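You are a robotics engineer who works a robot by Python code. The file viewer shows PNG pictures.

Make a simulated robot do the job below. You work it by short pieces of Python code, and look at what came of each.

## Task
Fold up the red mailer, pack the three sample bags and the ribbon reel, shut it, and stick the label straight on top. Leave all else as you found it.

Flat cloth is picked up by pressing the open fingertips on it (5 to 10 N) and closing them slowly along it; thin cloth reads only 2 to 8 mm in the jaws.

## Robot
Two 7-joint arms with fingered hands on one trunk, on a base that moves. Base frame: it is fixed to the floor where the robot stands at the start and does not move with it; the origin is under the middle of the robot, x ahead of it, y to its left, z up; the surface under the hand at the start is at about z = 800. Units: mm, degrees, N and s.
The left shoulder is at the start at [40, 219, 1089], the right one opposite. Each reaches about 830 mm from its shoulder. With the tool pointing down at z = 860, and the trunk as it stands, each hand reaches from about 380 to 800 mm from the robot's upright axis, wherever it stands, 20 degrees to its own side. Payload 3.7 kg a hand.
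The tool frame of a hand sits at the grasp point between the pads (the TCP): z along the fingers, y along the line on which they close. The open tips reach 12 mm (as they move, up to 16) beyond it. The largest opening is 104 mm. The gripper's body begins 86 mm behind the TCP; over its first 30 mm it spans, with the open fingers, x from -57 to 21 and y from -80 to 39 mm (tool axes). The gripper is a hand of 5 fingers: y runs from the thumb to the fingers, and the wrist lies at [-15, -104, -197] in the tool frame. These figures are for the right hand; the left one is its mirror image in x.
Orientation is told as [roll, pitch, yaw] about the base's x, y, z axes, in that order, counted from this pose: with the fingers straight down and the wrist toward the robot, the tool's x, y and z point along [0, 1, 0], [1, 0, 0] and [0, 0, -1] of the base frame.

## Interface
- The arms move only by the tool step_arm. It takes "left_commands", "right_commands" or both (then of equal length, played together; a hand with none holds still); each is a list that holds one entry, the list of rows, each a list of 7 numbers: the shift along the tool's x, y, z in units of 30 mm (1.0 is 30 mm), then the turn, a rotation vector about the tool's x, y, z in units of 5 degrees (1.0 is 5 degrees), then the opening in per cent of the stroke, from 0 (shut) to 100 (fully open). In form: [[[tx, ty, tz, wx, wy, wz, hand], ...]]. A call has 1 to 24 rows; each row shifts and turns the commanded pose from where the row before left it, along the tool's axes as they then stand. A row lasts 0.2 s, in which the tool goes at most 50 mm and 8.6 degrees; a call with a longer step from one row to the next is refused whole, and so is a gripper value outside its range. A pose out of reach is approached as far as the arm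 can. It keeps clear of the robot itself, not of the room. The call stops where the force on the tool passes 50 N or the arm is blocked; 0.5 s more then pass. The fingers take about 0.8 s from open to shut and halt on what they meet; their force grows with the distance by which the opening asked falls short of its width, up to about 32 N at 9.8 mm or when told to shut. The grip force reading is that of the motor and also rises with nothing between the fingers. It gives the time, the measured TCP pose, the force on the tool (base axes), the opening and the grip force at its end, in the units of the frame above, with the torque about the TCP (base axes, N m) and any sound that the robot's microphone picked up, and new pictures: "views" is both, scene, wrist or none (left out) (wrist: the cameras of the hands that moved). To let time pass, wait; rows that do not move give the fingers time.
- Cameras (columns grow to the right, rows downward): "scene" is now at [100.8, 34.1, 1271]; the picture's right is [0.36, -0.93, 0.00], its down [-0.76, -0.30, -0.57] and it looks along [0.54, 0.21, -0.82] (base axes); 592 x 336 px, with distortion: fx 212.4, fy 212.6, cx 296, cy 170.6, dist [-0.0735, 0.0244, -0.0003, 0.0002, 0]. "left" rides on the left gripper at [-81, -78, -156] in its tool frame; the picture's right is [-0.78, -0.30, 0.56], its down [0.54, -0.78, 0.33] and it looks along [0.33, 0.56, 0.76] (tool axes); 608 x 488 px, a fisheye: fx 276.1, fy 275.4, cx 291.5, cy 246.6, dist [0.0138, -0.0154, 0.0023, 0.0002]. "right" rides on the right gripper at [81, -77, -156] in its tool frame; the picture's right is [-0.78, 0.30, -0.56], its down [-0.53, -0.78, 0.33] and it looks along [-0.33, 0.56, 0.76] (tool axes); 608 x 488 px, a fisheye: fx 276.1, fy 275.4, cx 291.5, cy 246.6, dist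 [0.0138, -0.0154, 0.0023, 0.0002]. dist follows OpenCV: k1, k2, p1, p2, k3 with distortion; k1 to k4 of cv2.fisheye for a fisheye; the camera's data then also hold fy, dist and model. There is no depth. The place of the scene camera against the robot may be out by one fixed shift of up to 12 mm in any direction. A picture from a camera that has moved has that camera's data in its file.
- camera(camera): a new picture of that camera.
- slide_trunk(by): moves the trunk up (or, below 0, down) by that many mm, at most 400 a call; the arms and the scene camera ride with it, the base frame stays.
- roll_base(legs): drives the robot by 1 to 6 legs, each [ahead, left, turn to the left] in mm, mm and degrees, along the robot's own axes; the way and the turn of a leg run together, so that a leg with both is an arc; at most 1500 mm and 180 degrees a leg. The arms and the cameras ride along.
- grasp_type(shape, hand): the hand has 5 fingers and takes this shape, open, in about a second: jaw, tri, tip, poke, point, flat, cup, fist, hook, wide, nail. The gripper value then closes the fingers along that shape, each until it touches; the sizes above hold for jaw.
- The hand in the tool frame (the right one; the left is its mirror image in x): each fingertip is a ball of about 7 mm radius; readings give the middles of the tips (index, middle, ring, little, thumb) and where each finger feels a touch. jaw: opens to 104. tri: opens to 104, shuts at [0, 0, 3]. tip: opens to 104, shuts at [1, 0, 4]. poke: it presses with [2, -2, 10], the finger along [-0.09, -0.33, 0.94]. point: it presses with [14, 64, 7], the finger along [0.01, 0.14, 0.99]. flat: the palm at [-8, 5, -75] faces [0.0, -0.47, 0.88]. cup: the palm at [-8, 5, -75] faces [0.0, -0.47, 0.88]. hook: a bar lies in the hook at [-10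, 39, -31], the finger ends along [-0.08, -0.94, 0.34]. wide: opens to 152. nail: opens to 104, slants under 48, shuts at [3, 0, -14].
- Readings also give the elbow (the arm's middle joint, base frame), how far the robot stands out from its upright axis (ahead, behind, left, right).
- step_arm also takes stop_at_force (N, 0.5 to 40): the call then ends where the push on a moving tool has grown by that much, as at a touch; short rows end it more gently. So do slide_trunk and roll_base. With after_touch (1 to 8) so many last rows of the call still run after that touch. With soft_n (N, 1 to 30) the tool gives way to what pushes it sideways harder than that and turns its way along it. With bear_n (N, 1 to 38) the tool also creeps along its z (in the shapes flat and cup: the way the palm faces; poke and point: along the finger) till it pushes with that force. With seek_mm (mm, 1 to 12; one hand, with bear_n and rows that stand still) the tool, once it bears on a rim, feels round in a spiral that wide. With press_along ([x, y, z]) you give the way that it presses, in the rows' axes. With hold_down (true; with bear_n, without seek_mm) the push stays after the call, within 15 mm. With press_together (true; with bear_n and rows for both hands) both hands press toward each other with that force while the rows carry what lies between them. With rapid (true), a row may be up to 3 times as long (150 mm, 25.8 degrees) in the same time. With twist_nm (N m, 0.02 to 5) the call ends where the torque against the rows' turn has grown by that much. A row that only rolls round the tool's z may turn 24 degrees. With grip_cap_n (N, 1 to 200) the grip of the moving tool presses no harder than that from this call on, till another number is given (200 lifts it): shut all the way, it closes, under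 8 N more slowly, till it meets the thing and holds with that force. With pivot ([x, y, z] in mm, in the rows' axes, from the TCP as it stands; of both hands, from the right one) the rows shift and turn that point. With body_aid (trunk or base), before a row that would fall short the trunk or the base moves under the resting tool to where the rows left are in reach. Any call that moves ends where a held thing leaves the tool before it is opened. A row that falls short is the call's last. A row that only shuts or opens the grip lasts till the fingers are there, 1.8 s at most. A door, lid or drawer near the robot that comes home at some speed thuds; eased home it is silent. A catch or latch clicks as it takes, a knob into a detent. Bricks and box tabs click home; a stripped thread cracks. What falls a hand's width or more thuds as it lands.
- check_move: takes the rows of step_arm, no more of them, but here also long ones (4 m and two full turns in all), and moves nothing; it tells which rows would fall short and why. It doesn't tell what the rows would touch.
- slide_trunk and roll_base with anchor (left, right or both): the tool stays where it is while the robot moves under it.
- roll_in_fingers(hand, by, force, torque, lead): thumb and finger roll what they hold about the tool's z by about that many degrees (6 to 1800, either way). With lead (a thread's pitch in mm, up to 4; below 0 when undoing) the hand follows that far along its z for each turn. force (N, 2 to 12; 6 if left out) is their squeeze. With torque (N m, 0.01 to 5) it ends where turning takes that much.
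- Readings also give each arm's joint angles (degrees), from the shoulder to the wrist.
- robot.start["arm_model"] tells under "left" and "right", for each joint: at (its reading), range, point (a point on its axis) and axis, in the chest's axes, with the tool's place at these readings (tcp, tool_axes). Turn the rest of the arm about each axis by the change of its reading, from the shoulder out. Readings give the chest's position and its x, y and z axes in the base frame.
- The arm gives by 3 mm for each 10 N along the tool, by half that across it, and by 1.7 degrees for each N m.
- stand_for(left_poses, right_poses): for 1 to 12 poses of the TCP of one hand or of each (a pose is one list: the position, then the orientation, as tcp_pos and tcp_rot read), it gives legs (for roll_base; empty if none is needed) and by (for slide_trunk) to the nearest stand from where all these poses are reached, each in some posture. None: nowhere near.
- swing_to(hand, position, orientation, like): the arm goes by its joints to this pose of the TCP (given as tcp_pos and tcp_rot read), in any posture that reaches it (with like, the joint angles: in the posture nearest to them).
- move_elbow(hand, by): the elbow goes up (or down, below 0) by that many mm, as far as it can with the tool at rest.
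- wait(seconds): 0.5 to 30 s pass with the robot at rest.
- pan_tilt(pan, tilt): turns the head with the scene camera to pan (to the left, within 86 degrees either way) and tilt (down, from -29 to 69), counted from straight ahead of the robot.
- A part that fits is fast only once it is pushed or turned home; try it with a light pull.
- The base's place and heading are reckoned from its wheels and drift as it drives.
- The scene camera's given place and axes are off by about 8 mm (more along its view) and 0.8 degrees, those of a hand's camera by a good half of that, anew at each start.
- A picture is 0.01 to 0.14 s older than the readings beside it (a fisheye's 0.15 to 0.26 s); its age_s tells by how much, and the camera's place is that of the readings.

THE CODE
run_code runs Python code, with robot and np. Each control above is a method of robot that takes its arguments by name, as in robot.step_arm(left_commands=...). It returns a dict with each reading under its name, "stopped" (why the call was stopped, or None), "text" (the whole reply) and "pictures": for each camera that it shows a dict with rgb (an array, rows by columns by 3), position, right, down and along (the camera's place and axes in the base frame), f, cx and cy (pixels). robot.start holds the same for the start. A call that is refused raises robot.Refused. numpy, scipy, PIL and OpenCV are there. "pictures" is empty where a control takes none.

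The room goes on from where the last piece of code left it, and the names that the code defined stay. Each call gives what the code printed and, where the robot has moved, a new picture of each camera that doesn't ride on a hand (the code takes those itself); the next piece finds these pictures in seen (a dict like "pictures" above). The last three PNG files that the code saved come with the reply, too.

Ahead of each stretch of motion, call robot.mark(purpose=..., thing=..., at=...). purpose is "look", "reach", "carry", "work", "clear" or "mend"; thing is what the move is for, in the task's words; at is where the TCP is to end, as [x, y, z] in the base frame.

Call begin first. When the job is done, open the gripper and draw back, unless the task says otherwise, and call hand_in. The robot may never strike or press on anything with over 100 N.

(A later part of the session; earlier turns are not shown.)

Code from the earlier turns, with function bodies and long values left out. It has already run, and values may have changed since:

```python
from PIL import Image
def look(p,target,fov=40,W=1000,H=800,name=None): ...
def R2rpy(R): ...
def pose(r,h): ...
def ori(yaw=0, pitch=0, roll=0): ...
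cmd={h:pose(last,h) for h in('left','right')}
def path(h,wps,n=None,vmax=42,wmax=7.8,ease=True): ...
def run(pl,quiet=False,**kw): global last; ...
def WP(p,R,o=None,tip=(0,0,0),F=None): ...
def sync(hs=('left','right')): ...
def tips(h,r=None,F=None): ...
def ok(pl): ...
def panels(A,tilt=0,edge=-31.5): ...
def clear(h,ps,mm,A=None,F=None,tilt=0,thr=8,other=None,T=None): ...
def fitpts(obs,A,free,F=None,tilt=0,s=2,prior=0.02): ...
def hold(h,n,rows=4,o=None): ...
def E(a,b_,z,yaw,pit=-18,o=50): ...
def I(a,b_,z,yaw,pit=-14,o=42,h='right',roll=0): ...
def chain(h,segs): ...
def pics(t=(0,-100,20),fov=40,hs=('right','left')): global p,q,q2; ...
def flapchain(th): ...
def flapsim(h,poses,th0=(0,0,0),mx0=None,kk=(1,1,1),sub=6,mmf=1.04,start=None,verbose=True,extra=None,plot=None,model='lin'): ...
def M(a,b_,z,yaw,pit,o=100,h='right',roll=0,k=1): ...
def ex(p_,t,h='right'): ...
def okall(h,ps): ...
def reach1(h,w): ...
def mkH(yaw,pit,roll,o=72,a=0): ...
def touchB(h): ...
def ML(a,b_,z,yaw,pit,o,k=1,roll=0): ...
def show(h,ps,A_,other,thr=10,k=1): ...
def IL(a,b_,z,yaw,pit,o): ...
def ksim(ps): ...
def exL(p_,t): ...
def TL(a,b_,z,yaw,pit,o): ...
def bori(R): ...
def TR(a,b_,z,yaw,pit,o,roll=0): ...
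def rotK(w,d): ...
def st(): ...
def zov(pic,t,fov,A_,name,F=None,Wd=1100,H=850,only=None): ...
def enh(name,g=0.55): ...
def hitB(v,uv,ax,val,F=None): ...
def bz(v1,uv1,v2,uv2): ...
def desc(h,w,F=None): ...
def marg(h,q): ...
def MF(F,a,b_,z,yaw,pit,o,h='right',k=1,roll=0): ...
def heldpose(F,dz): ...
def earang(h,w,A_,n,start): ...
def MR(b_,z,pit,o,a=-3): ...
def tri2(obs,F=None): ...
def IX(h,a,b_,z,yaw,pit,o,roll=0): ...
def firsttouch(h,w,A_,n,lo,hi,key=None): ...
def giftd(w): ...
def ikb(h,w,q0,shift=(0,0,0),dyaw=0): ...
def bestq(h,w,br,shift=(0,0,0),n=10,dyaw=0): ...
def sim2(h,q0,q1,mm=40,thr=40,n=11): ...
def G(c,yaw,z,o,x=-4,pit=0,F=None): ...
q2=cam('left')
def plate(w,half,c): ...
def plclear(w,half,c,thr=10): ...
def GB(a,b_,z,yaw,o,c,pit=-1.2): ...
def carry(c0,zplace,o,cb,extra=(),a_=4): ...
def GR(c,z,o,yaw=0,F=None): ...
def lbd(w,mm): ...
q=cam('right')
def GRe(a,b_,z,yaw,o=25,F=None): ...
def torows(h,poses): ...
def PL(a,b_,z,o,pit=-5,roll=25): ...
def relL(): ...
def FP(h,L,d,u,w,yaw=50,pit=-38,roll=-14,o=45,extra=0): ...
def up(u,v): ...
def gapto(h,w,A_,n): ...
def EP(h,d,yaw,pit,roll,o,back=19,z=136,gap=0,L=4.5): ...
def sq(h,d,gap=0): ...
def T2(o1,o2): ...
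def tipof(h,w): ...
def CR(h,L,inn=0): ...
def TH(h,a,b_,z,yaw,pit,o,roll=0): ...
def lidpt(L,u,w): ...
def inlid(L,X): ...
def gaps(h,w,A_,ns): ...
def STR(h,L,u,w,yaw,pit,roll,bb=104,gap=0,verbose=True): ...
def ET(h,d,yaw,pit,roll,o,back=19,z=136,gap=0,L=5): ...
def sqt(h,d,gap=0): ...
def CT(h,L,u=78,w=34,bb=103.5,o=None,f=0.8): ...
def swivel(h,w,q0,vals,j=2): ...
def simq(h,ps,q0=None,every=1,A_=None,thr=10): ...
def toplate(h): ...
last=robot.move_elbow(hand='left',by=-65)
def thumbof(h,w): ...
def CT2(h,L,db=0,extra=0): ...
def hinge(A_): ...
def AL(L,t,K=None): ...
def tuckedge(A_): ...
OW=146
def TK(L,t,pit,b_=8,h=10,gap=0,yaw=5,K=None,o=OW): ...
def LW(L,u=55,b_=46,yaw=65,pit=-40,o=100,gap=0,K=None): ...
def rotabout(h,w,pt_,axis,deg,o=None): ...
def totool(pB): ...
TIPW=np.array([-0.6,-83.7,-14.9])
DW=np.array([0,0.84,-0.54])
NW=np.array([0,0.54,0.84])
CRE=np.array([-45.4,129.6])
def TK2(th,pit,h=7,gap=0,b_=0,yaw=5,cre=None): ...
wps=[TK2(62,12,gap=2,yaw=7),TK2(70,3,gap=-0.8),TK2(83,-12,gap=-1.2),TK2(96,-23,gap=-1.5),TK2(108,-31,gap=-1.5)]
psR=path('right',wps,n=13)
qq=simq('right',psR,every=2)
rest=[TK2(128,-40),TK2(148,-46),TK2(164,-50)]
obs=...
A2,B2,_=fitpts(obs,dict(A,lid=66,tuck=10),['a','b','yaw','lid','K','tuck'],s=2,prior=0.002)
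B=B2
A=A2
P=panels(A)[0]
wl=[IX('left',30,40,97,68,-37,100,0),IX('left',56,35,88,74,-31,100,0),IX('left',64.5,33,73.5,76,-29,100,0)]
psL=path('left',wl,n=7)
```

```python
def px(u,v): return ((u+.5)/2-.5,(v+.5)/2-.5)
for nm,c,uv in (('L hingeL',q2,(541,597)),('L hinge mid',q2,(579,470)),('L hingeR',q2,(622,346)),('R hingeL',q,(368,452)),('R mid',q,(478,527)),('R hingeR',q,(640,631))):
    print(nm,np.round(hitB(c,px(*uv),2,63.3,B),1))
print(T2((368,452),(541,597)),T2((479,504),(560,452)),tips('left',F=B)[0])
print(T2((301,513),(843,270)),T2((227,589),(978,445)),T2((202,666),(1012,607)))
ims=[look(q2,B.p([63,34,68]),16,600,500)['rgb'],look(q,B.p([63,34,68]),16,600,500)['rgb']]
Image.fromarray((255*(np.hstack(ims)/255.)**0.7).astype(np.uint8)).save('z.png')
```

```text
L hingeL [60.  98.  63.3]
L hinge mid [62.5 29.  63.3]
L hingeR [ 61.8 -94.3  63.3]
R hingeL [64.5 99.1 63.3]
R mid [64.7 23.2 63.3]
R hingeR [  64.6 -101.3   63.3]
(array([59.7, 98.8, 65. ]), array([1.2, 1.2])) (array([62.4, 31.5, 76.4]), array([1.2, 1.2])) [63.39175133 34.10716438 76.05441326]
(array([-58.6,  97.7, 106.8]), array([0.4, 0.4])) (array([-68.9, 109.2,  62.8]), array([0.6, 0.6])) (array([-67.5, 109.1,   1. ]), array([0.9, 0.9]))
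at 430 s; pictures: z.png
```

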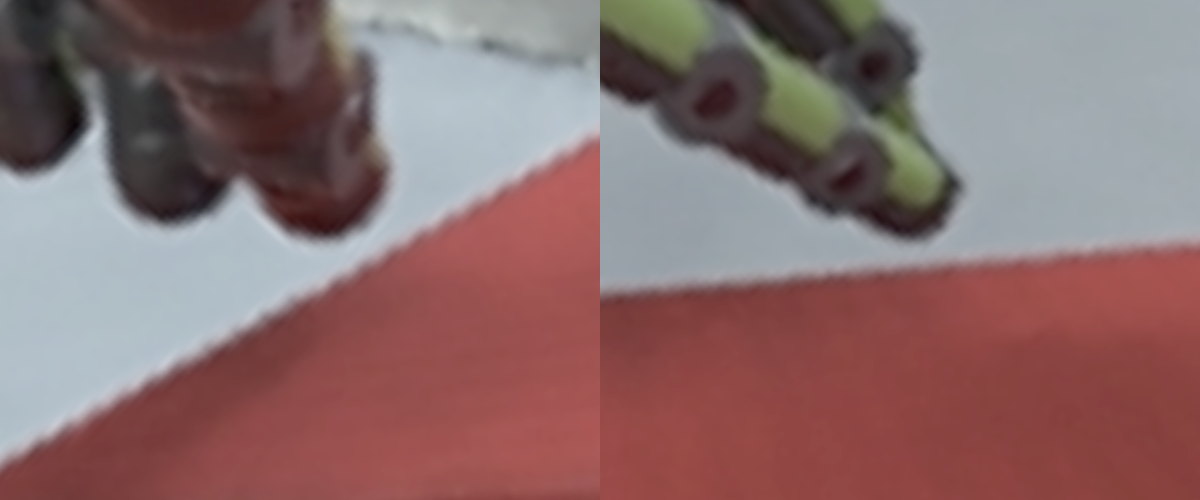

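```python
sync(('left',))
tgt=(cmd['left'][0]+B.R@[-1.8,0,-4.5],cmd['left'][1],100)
robot.mark(purpose='work',thing='back edge of the mailer (hold it down)',at=[float(v) for v in tgt[0]])
run({'left':path('left',[tgt],n=2)})
st()
hold('left',16,rows=6)
st();pics((20,20,70),50)
```

```text
left W [-15.4 131.4  44.3] err [ 1.6 -1.2 -1.6] 0.3 F [ 1.   0.1 -0.4] open 98.6 grip 0.1
time: 430.6 | left_touch: [[-8.6, 55.3, 6.9], -, -, -, -] | right_touch: [-, -, -, -, [-1.9, -64.2, -17.7]] | left joints allow a turn about the tool's z of: [40.0, -220.0]
left [[63.2, 32.8, 70.1], [80.2, 35.3, 69.3], [96.7, 40.0, 72.5], [106.4, 56.6, 88.2], [42.3, 134.4, 13.9]] [[60.5, 32.4, 65.2], None, None, None, None] F [ 1.   0.  -0.4] T [-0.03 -0.    0.02]
right [[16.7, 11.7, 193.8], [18.8, -5.9, 192.4], [17.4, -22.5, 196.3], [3.6, -41.3, 211.6], [-125.0, -2.8, 110.1]] [None, None, None, None, [-110.7, -3.0, 121.7]] F [-0.4  0.9  1.3] T [-0.04  0.09 -0.02]
left W [-13.3 132.1  37.2] err [ 3.7 -0.5 -8.7] 1.8 F [-1.3  2.  16. ] open 104.0 grip 0.1
time: 432.3 | left_mean force: [-1.26, 2.44, 9.69] | left_still pressing with: 16 | left_touch: [[-7.6, 59.7, 3.8], -, -, -, [-3.9, -68.1, 6.6]] | right_mean force: [-0.3, -0.01, 1.09] | right_touch: [-, -, -, -, [-0.5, -62.9, -18.7]] | left joints allow a turn about the tool's z of: [30.0, -220.0]
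left [[66.4, 30.8, 68.5], [82.3, 36.5, 63.6], [98.7, 41.4, 66.8], [108.3, 58.4, 82.1], [44.6, 134.1, 5.5]] [[64.1, 31.6, 64.3], None, None, None, [41.4, 137.8, -3.1]] F [-1.1  2.2 16. ] T [-0.38  0.03  0.01]
right [[17.1, 11.2, 195.0], [19.2, -6.4, 193.6], [17.8, -23.0, 197.5], [4.1, -41.8, 212.8], [-126.2, -2.1, 111.1]] [None, None, None, None, [-109.7, -2.3, 124.2]] F [-0.5 -0.7  0.9] T [-0.01  0.07  0.  ]
at 432 s; pictures: scene, z.png, r.png, l.png
```

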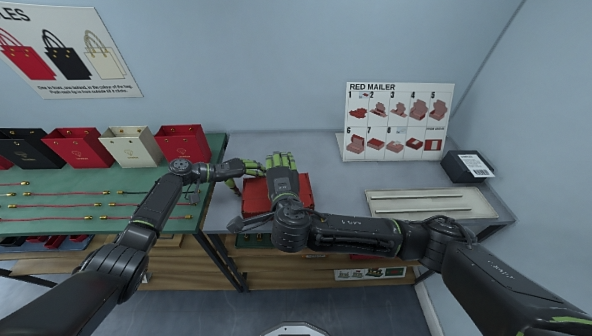

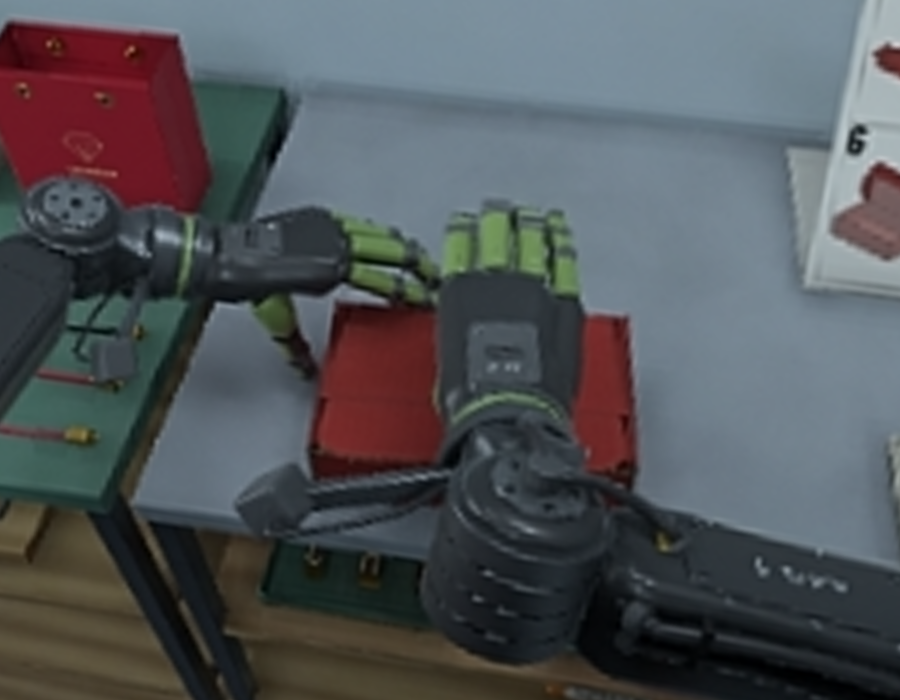

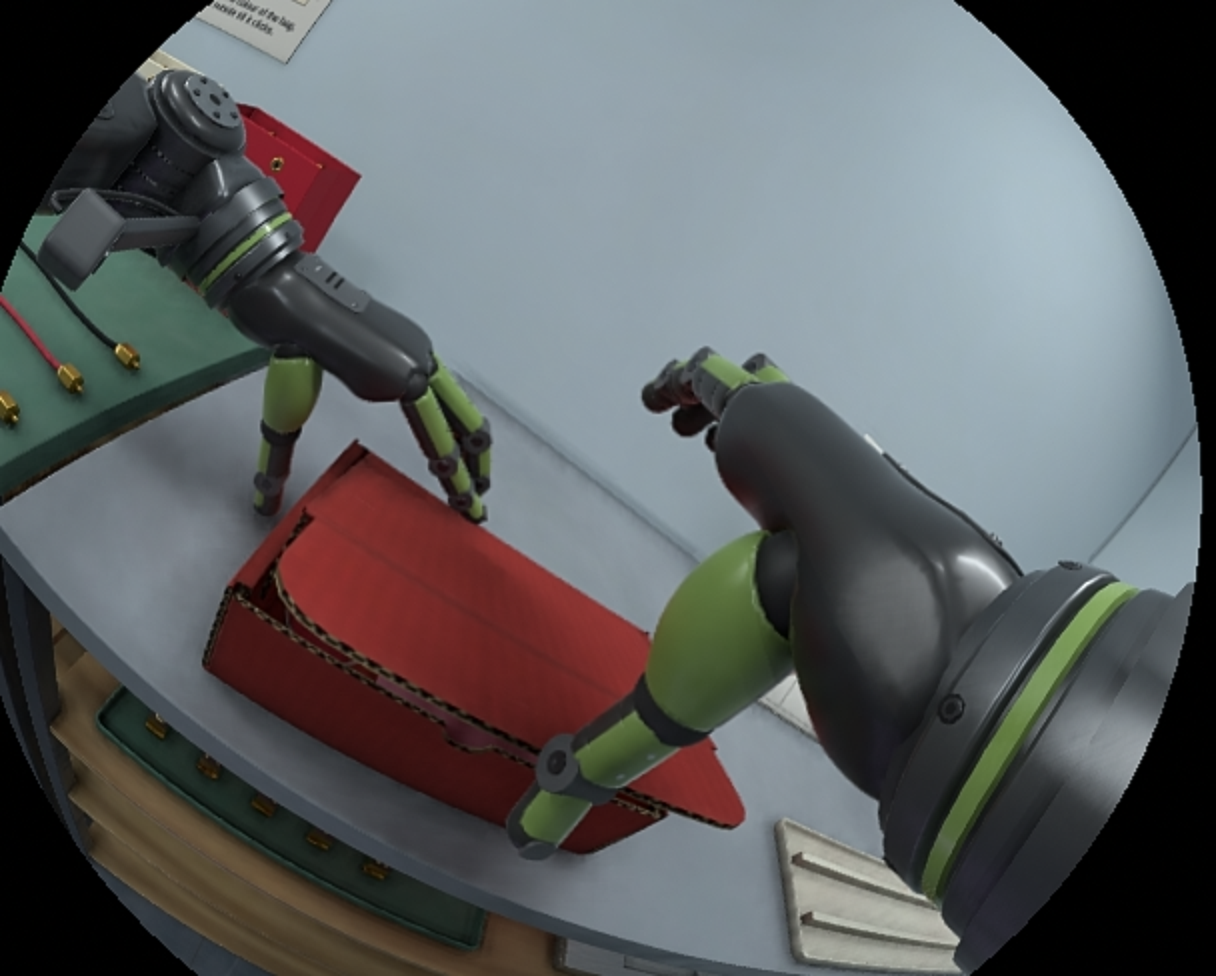

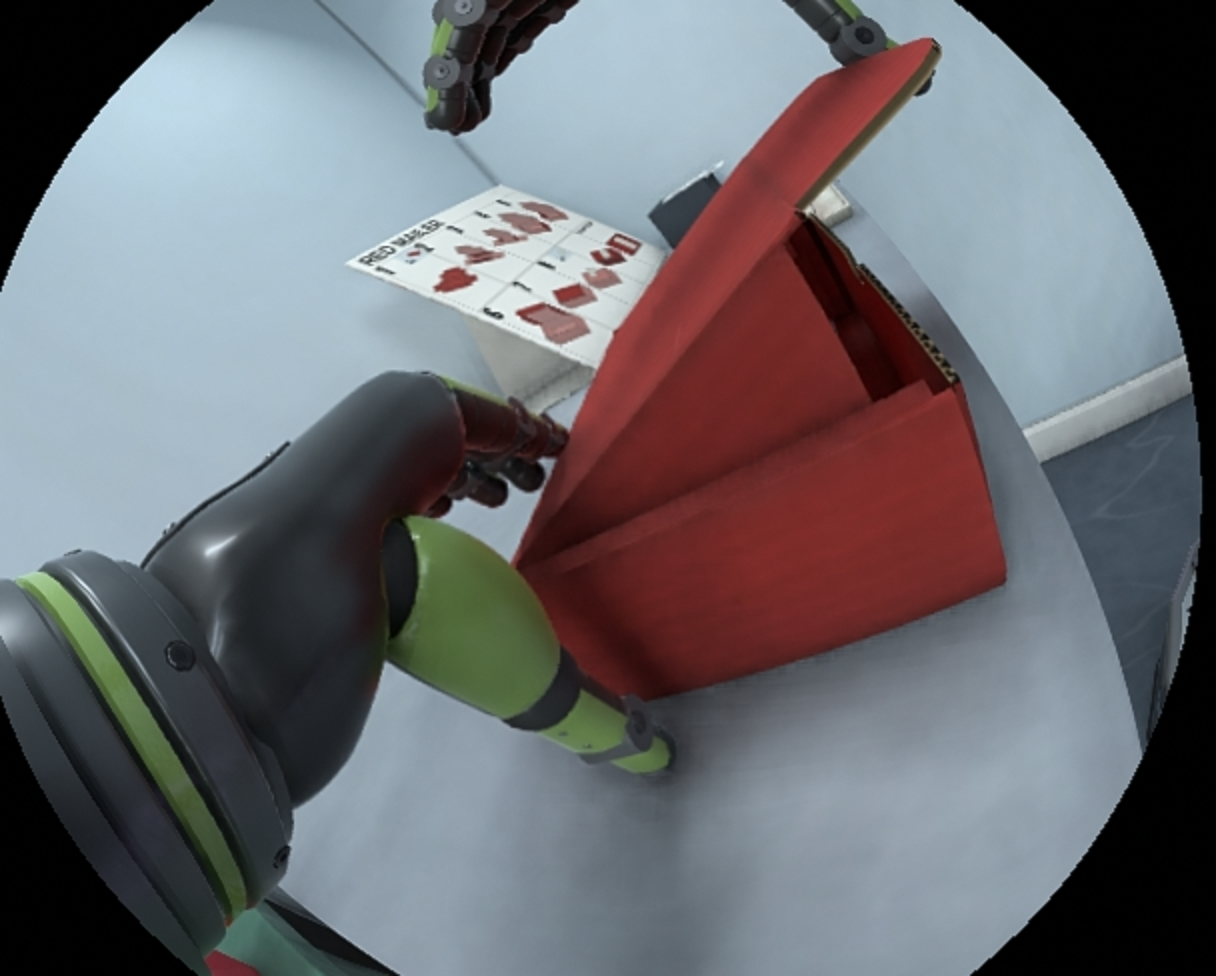

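```python
CP=np.array([-0.8,-64.0,-18.8]);HG=np.array([63.5,62.3])
def TP(phi,r,pit,b_=0,yaw=4):
    f=np.radians(phi);e=HG+r*np.array([-np.sin(f),np.cos(f)])
    return WP([e[0],b_,e[1]],ori(yaw,pit,0),OW,CP,B)
sync(('right',))
c=B.inv(cmd['right'][0]+cmd['right'][1]@CP);print(c,np.degrees(np.arctan2(HG[0]-c[0],c[2]-HG[1])),np.hypot(HG[0]-c[0],c[2]-HG[1]),R2rpy(B.R.T@cmd['right'][1]))
psR=path('right',[TP(73,182.5,-31,-2,3),TP(76.5,178,-32,-1,3),TP(79,171,-34,-1,3),TP(79.5,162,-36,0,3)],n=10)
if ok({'right':psR}):
    robot.mark(purpose='work',thing='tuck flap of the mailer lid',at=[float(v) for v in psR[-1][0]])
    run({'right':psR})
    st();print(last['right_joint angles']);pics((-20,0,100),50)
```

```text
[-110.63813891   -2.66110853  123.69165192] 70.58011691728596 184.64296994165213 [ -0.1        -30.7          3.02911707]
right W [-104.4   43.3  110.9] err [-6.9  0.  -3.3] 1.1 F [-13.7  -3.5   2.7] open 151.9 grip 0.0
time: 434.8 | left_still pressing with: 16 | left_touch: [[-3.0, 56.5, 6.4], -, -, -, -] | right_touch: [-, -, -, -, [-1.3, -67.8, -19.9]] | right joints allow a turn about the tool's z of: [70.0, -110.0]
left [[73.5, 32.9, 66.3], [87.4, 34.8, 65.1], [103.7, 40.0, 68.3], [113.0, 57.3, 83.5], [49.9, 130.7, 6.7]] [[73.4, 32.2, 62.0], None, None, None, None] F [10.1 -2.2 16.3] T [-0.75  0.11  0.52]
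right [[19.2, 13.9, 170.2], [21.3, -3.7, 168.9], [19.7, -20.3, 172.6], [4.8, -39.2, 186.7], [-119.4, 0.9, 76.5]] [None, None, None, None, [-106.8, 0.1, 88.4]] F [-14.   -2.3   2.7] T [-0.06  0.57  0.06]
[46.0, 15.8, -84.8, 106.3, -23.4, -79.8, 82.4]
at 436 s; pictures: scene, z.png, r.png, l.png
```

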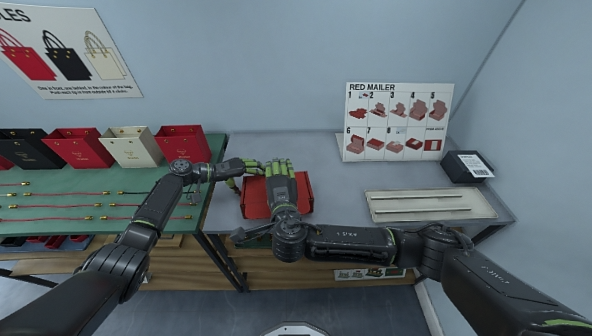

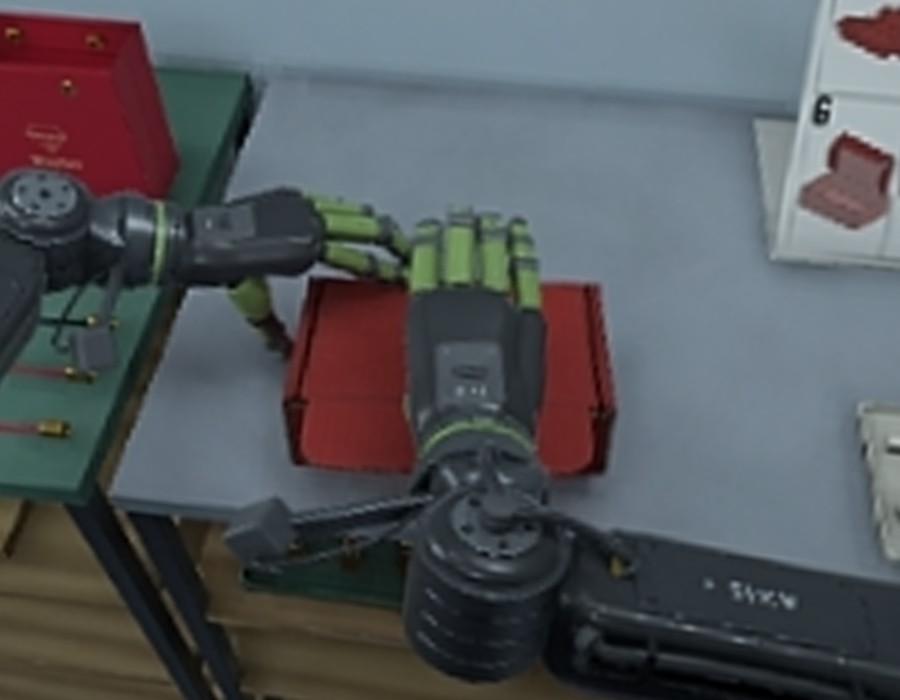

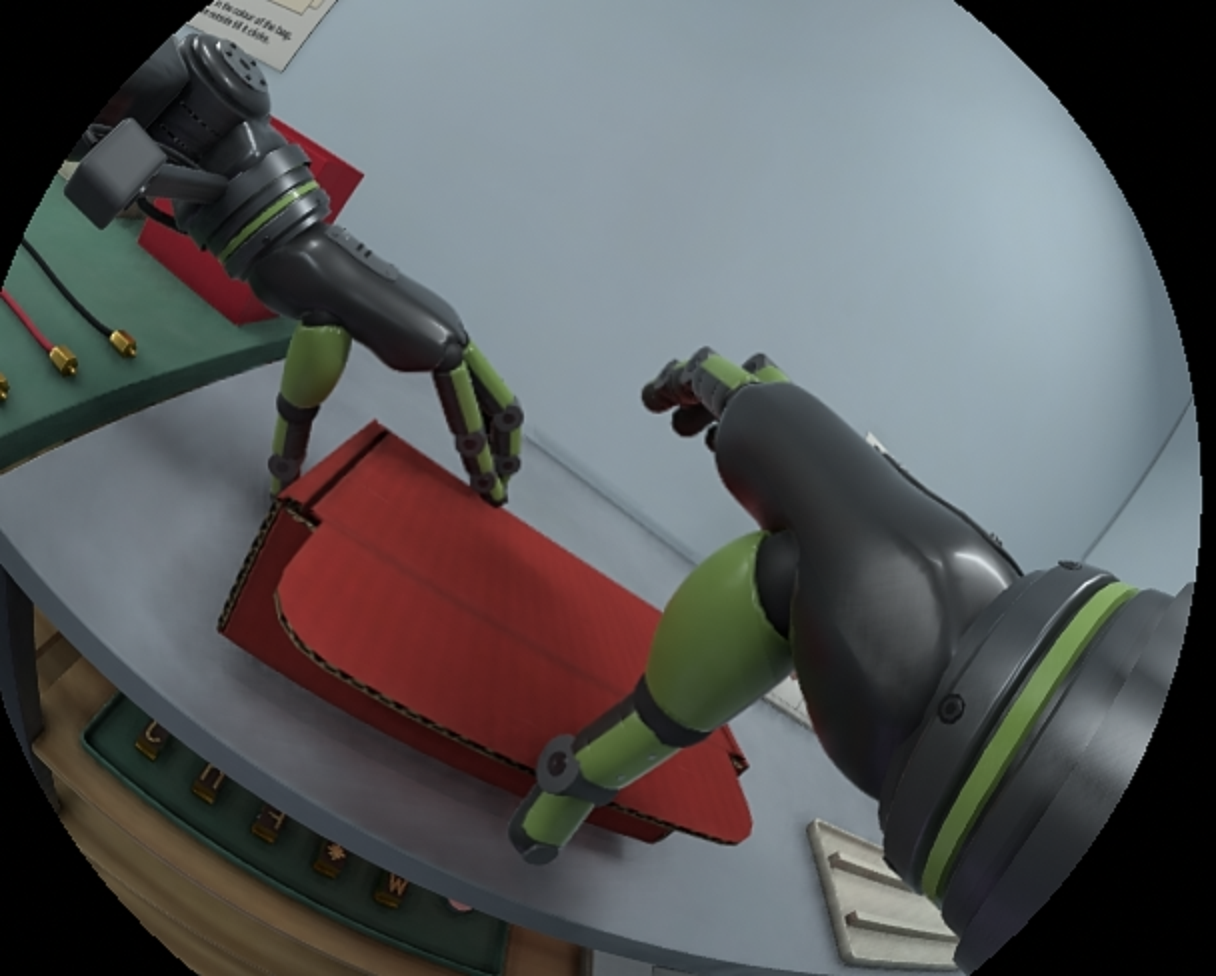

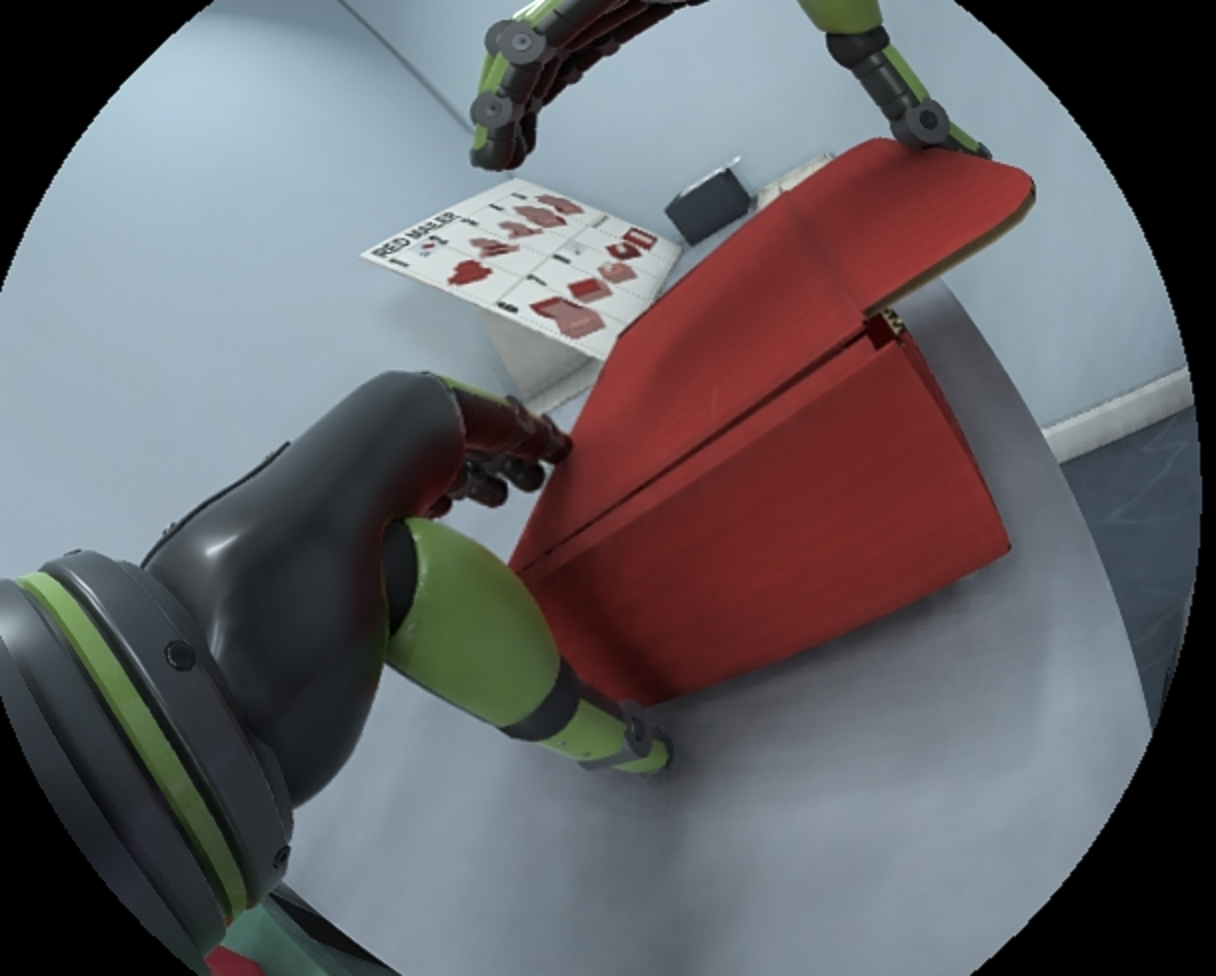

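```python
cmd['right']=psR[-1][:2]
def TE(a_,z_,pit,b_=0,yaw=3): return WP([a_,b_,z_],ori(yaw,pit,0),OW,CP,B)
print(B.inv(cmd['right'][0]+cmd['right'][1]@CP))
psR=path('right',[TE(-105,80,-35),TE(-111,66,-34),TE(-111,53,-35),TE(-107,44,-38)],n=10)
simq('right',psR,every=3)
if ok({'right':psR}):
    robot.mark(purpose='work',thing='tuck flap of the mailer lid',at=[float(v) for v in psR[-1][0]])
    run({'right':psR})
    st();print(last['right_joint angles']);pics((-20,0,60),50)
```

```text
[-9.57872950e+01 -8.10002513e-14  9.18221551e+01]
  idx [ 25.  13. 171.] mid [ 24.  -4. 169.] thb [-110.    2.   75.] ori [ -0. -36.   3.] o 146 | [ 46.  16. -85. 105. -24. -79.  83.] | 
  idx [ 16.  13. 152.] mid [ 15.  -3. 151.] thb [-121.    2.   59.] ori [  0. -35.   3.] o 146 | [ 45.  16. -86. 105. -25. -79.  84.] | 
  idx [ 13.  13. 133.] mid [ 12.  -3. 131.] thb [-124.    2.   39.] ori [ -0. -35.   3.] o 146 | [ 43.  16. -87. 102. -28. -77.  87.] | 
  idx [ 12.  13. 130.] mid [ 12.  -4. 128.] thb [-119.    2.   29.] ori [  0. -38.   3.] o 146 | [ 42.  16. -89. 100. -33. -76.  90.] | 
right W [-110.4   44.2   67.8] err [-0.9  2.  -0.8] 0.7 F [-3.  -1.9  4.2] open 151.8 grip 0.0
time: 440.8 | left_still pressing with: 16 | left_touch: [[-5.9, 55.1, 6.8], -, -, -, -] | right_touch: [-, -, -, -, [-1.7, -69.1, -16.4]] | right joints allow a turn about the tool's z of: [70.0, -120.0]
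left [[64.4, 32.3, 67.2], [82.4, 34.2, 67.5], [98.8, 39.0, 70.7], [108.5, 56.2, 85.7], [47.0, 130.4, 8.3]] [[65.3, 32.0, 63.3], None, None, None, None] F [-0.1 -0.8 17.5] T [-0.81 -0.13 -0.05]
right [[10.7, 15.3, 129.5], [12.9, -2.3, 128.3], [11.0, -18.9, 132.0], [-4.4, -37.8, 145.4], [-121.0, 1.9, 29.8]] [None, None, None, None, [-110.6, 1.3, 39.0]] F [-3.2 -1.6  4.2] T [-0.07  0.4   0.07]
[42.0, 15.4, -88.5, 100.4, -32.1, -76.3, 89.0]
at 442 s; pictures: scene, z.png, r.png, l.png
```

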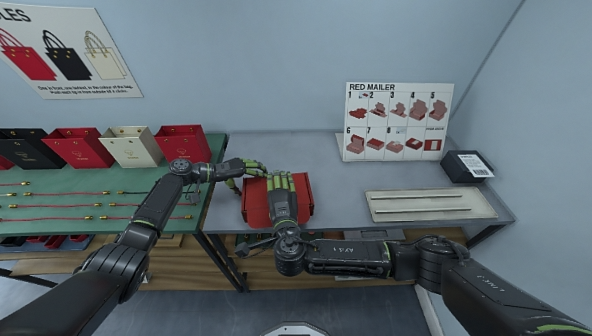

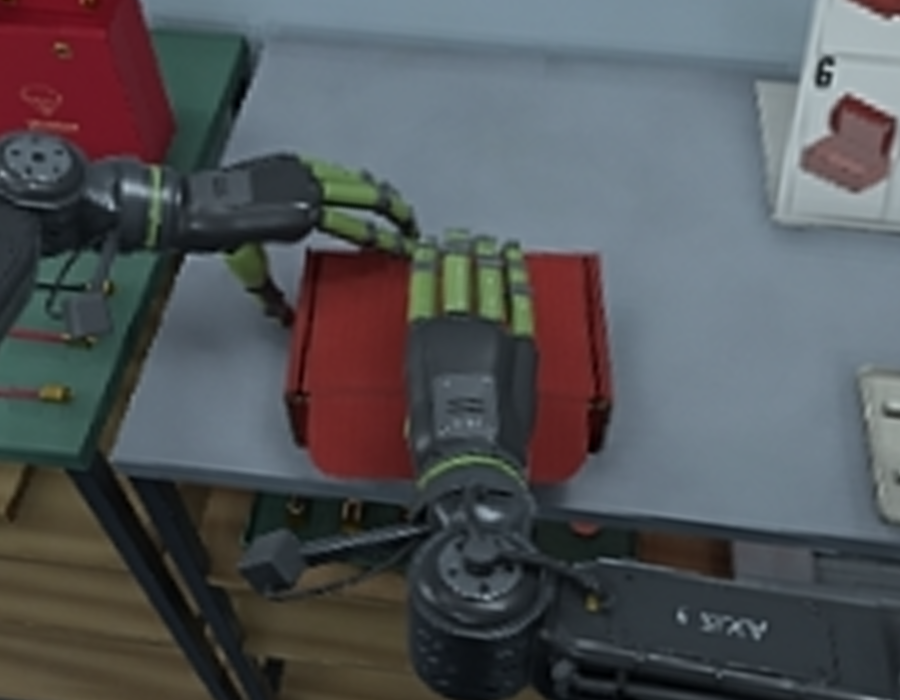

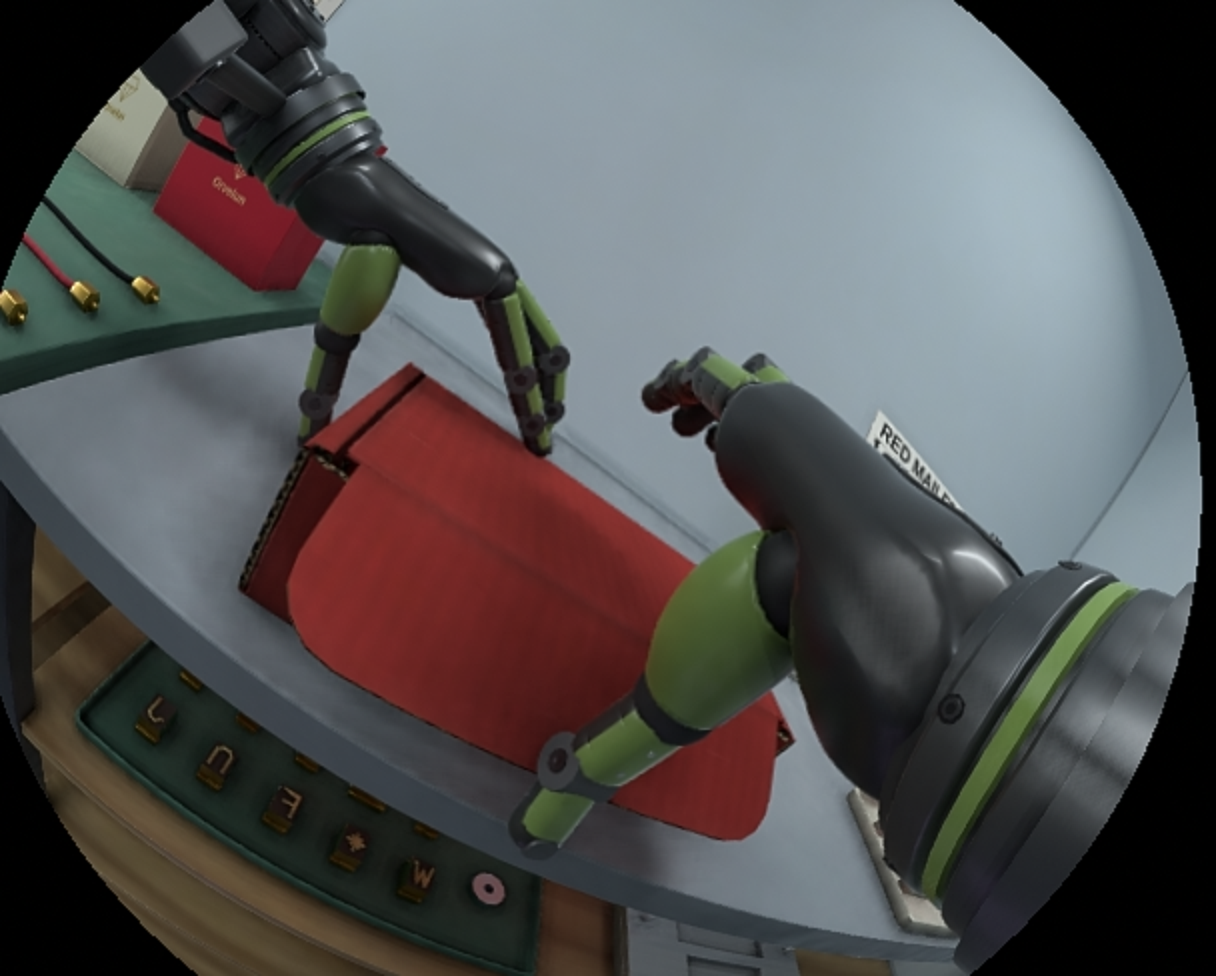

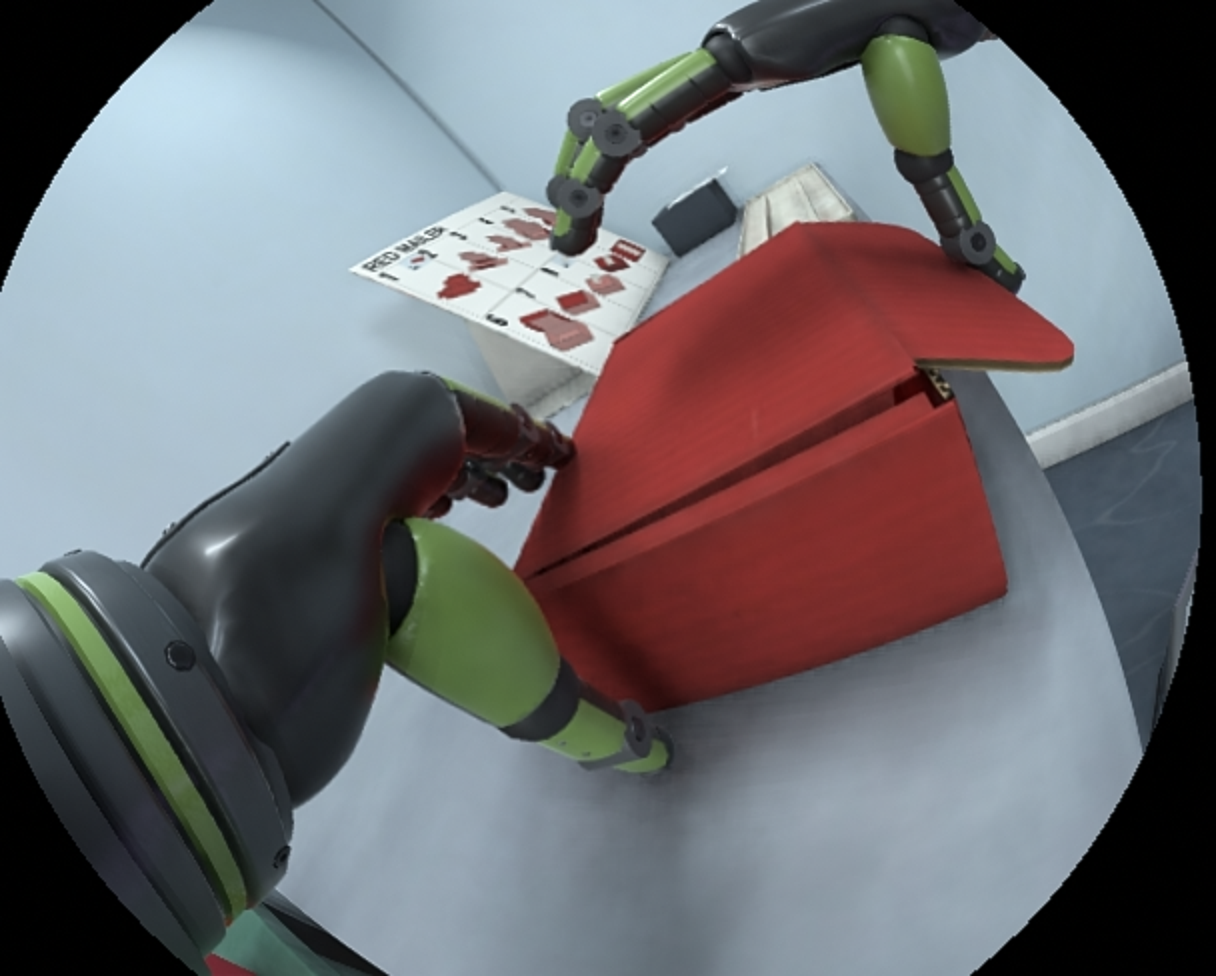

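```python
psR=path('right',[TE(-97,43,-45),TE(-85,47,-52),TE(-80,62,-54)],n=10)
qq=simq('right',psR,every=3);simq('right',[TE(-76,86,-52),TE(-64,88,-54)],qq)
if ok({'right':psR}):
    robot.mark(purpose='work',thing='tuck flap of the mailer lid',at=[float(v) for v in psR[-1][0]])
    run({'right':psR});cmd['right']=psR[-1][:2]
    st();print(last['right_joint angles']);pics((-20,0,60),50)
```

```text
idx [ 12.  13. 132.] mid [ 12.  -4. 130.] thb [-117.    2.   28.] ori [  0. -39.   3.] o 146 | [ 42.  16. -89. 100. -34. -76.  90.] | 
  idx [ 11.  12. 143.] mid [ 11.  -4. 141.] thb [-107.    2.   26.] ori [  0. -45.   3.] o 146 | [ 41.  16. -91.  98. -41. -75.  94.] | 
  idx [ 10.  12. 155.] mid [ 10.  -5. 153.] thb [-96.   2.  28.] ori [  0. -50.   3.] o 146 | [ 41.  15. -92.  95. -48. -75.  98.] | 
  idx [ 11.  12. 178.] mid [ 11.  -5. 176.] thb [-87.   2.  44.] ori [  0. -54.   3.] o 146 | [ 42.  15. -92.  96. -51. -76.  99.] | 
  idx [ 19.  12. 199.] mid [ 19.  -5. 197.] thb [-84.   2.  68.] ori [  0. -52.   3.] o 146 | [ 44.  16. -90. 100. -45. -77.  94.] | 
  idx [ 27.  12. 204.] mid [ 27.  -5. 202.] thb [-71.   2.  70.] ori [  0. -54.   3.] o 146 | [ 45.  15. -90.  97. -47. -75.  96.] | 
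right W [-93.3  44.1  99.3] err [-1.6  0.8 -3.4] 0.5 F [-5.1 -0.8 -1.4] open 151.9 grip 0.1
time: 446.6 | left_still pressing with: 16 | left_touch: [[-6.0, 55.7, 5.5], -, -, -, -] | right_touch: [-, -, -, -, [-0.5, -71.3, -17.8]] | right joints allow a turn about the tool's z of: [70.0, -130.0]
left [[67.8, 34.5, 68.3], [85.0, 37.5, 67.3], [101.3, 42.6, 70.5], [110.7, 59.9, 85.6], [48.2, 133.2, 8.3]] [[67.8, 35.2, 64.6], None, None, None, None] F [ 5.2  1.  17.3] T [-0.89  0.03  0.28]
right [[8.1, 12.4, 174.6], [10.7, -5.2, 173.6], [8.0, -21.9, 176.3], [-10.5, -41.1, 184.5], [-93.6, 1.6, 41.1]] [None, None, None, None, [-85.4, 1.2, 52.5]] F [-5.2 -0.3 -1.4] T [0.01 0.15 0.  ]
[41.6, 15.3, -91.7, 96.2, -50.9, -76.4, 98.5]
at 448 s; pictures: scene, z.png, r.png, l.png
```

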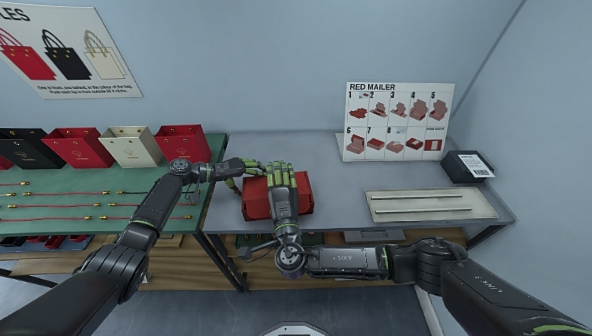

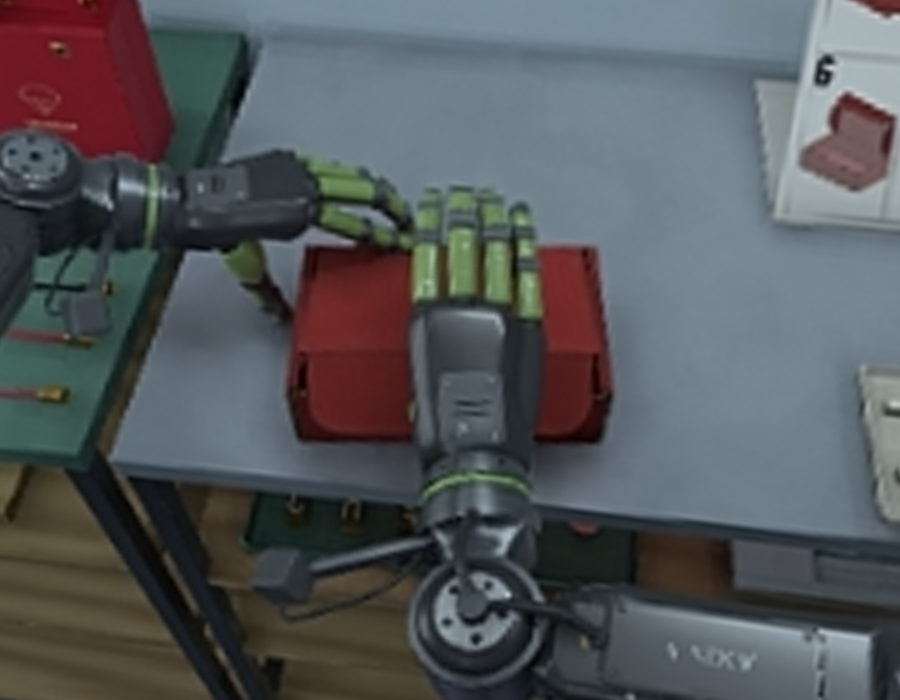

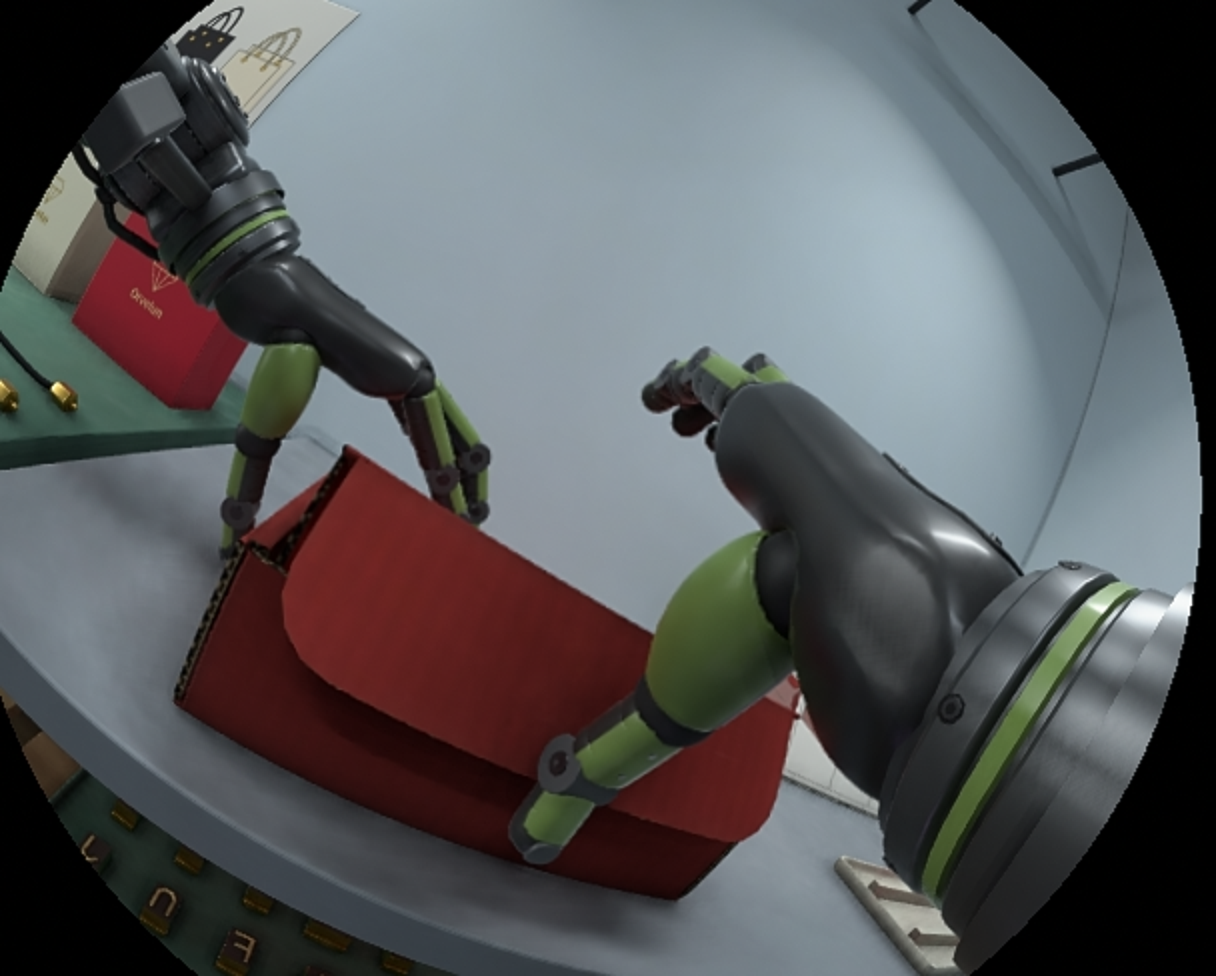

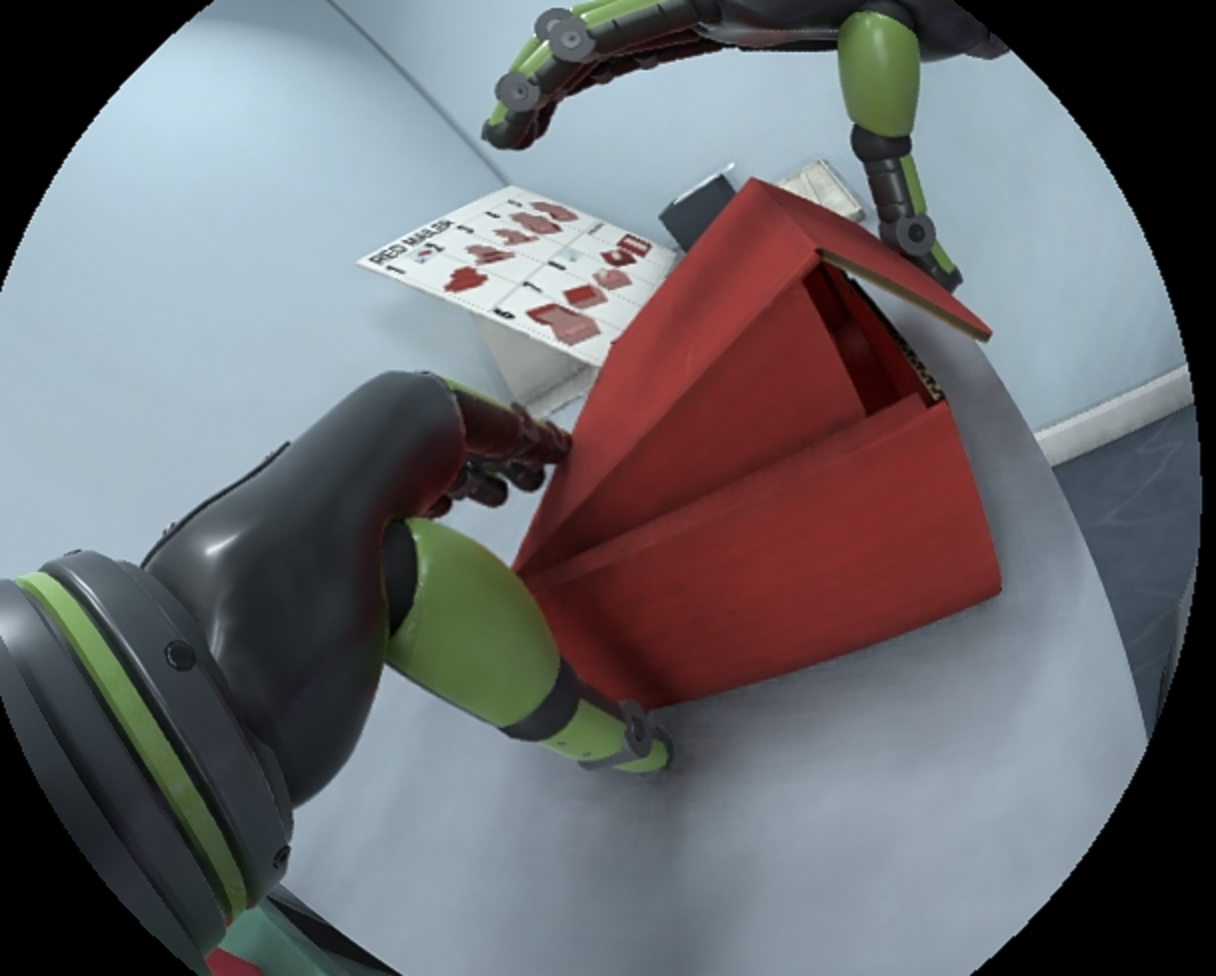

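```python
psR=path('right',[TE(-78,80,-52),TE(-73,93,-50),TE(-62,96,-52)],n=8)
if ok({'right':psR}):
    robot.mark(purpose='work',thing='tuck flap of the mailer lid',at=[float(v) for v in psR[-1][0]])
    run({'right':psR});cmd['right']=psR[-1][:2]
    st();print(last['right_joint angles'],last['right_fingertips'][4]);pics((-20,0,60),50)
```

```text
right W [-72.7  46.  131.7] err [-0.3  1.  -3.2] 0.5 F [-4.9  0.3 -1. ] open 151.9 grip 0.0
time: 452.1 | left_still pressing with: 16 | left_touch: [[-8.8, 59.9, 4.3], -, -, -, -] | right_touch: [-, -, -, -, [-0.2, -71.7, -17.7]] | right joints allow a turn about the tool's z of: [70.0, -120.0]
left [[70.9, 33.5, 69.6], [86.6, 38.4, 65.8], [102.9, 43.6, 68.9], [112.3, 61.0, 83.9], [49.2, 133.9, 6.6]] [[67.5, 32.5, 66.3], None, None, None, None] F [ 6.4  2.3 17. ] T [-0.94  0.09  0.41]
right [[31.3, 12.9, 205.6], [33.7, -4.7, 204.8], [31.0, -21.4, 207.7], [12.7, -40.3, 216.6], [-72.2, 1.8, 75.3]] [None, None, None, None, [-66.4, 1.7, 86.4]] F [-4.8  0.7 -1. ] T [ 0.03  0.18 -0.03]
[45.4, 15.4, -88.4, 99.3, -43.5, -75.7, 92.9] [0.2, -84.0, -15.4]
at 453 s; pictures: scene, z.png, r.png, l.png
```

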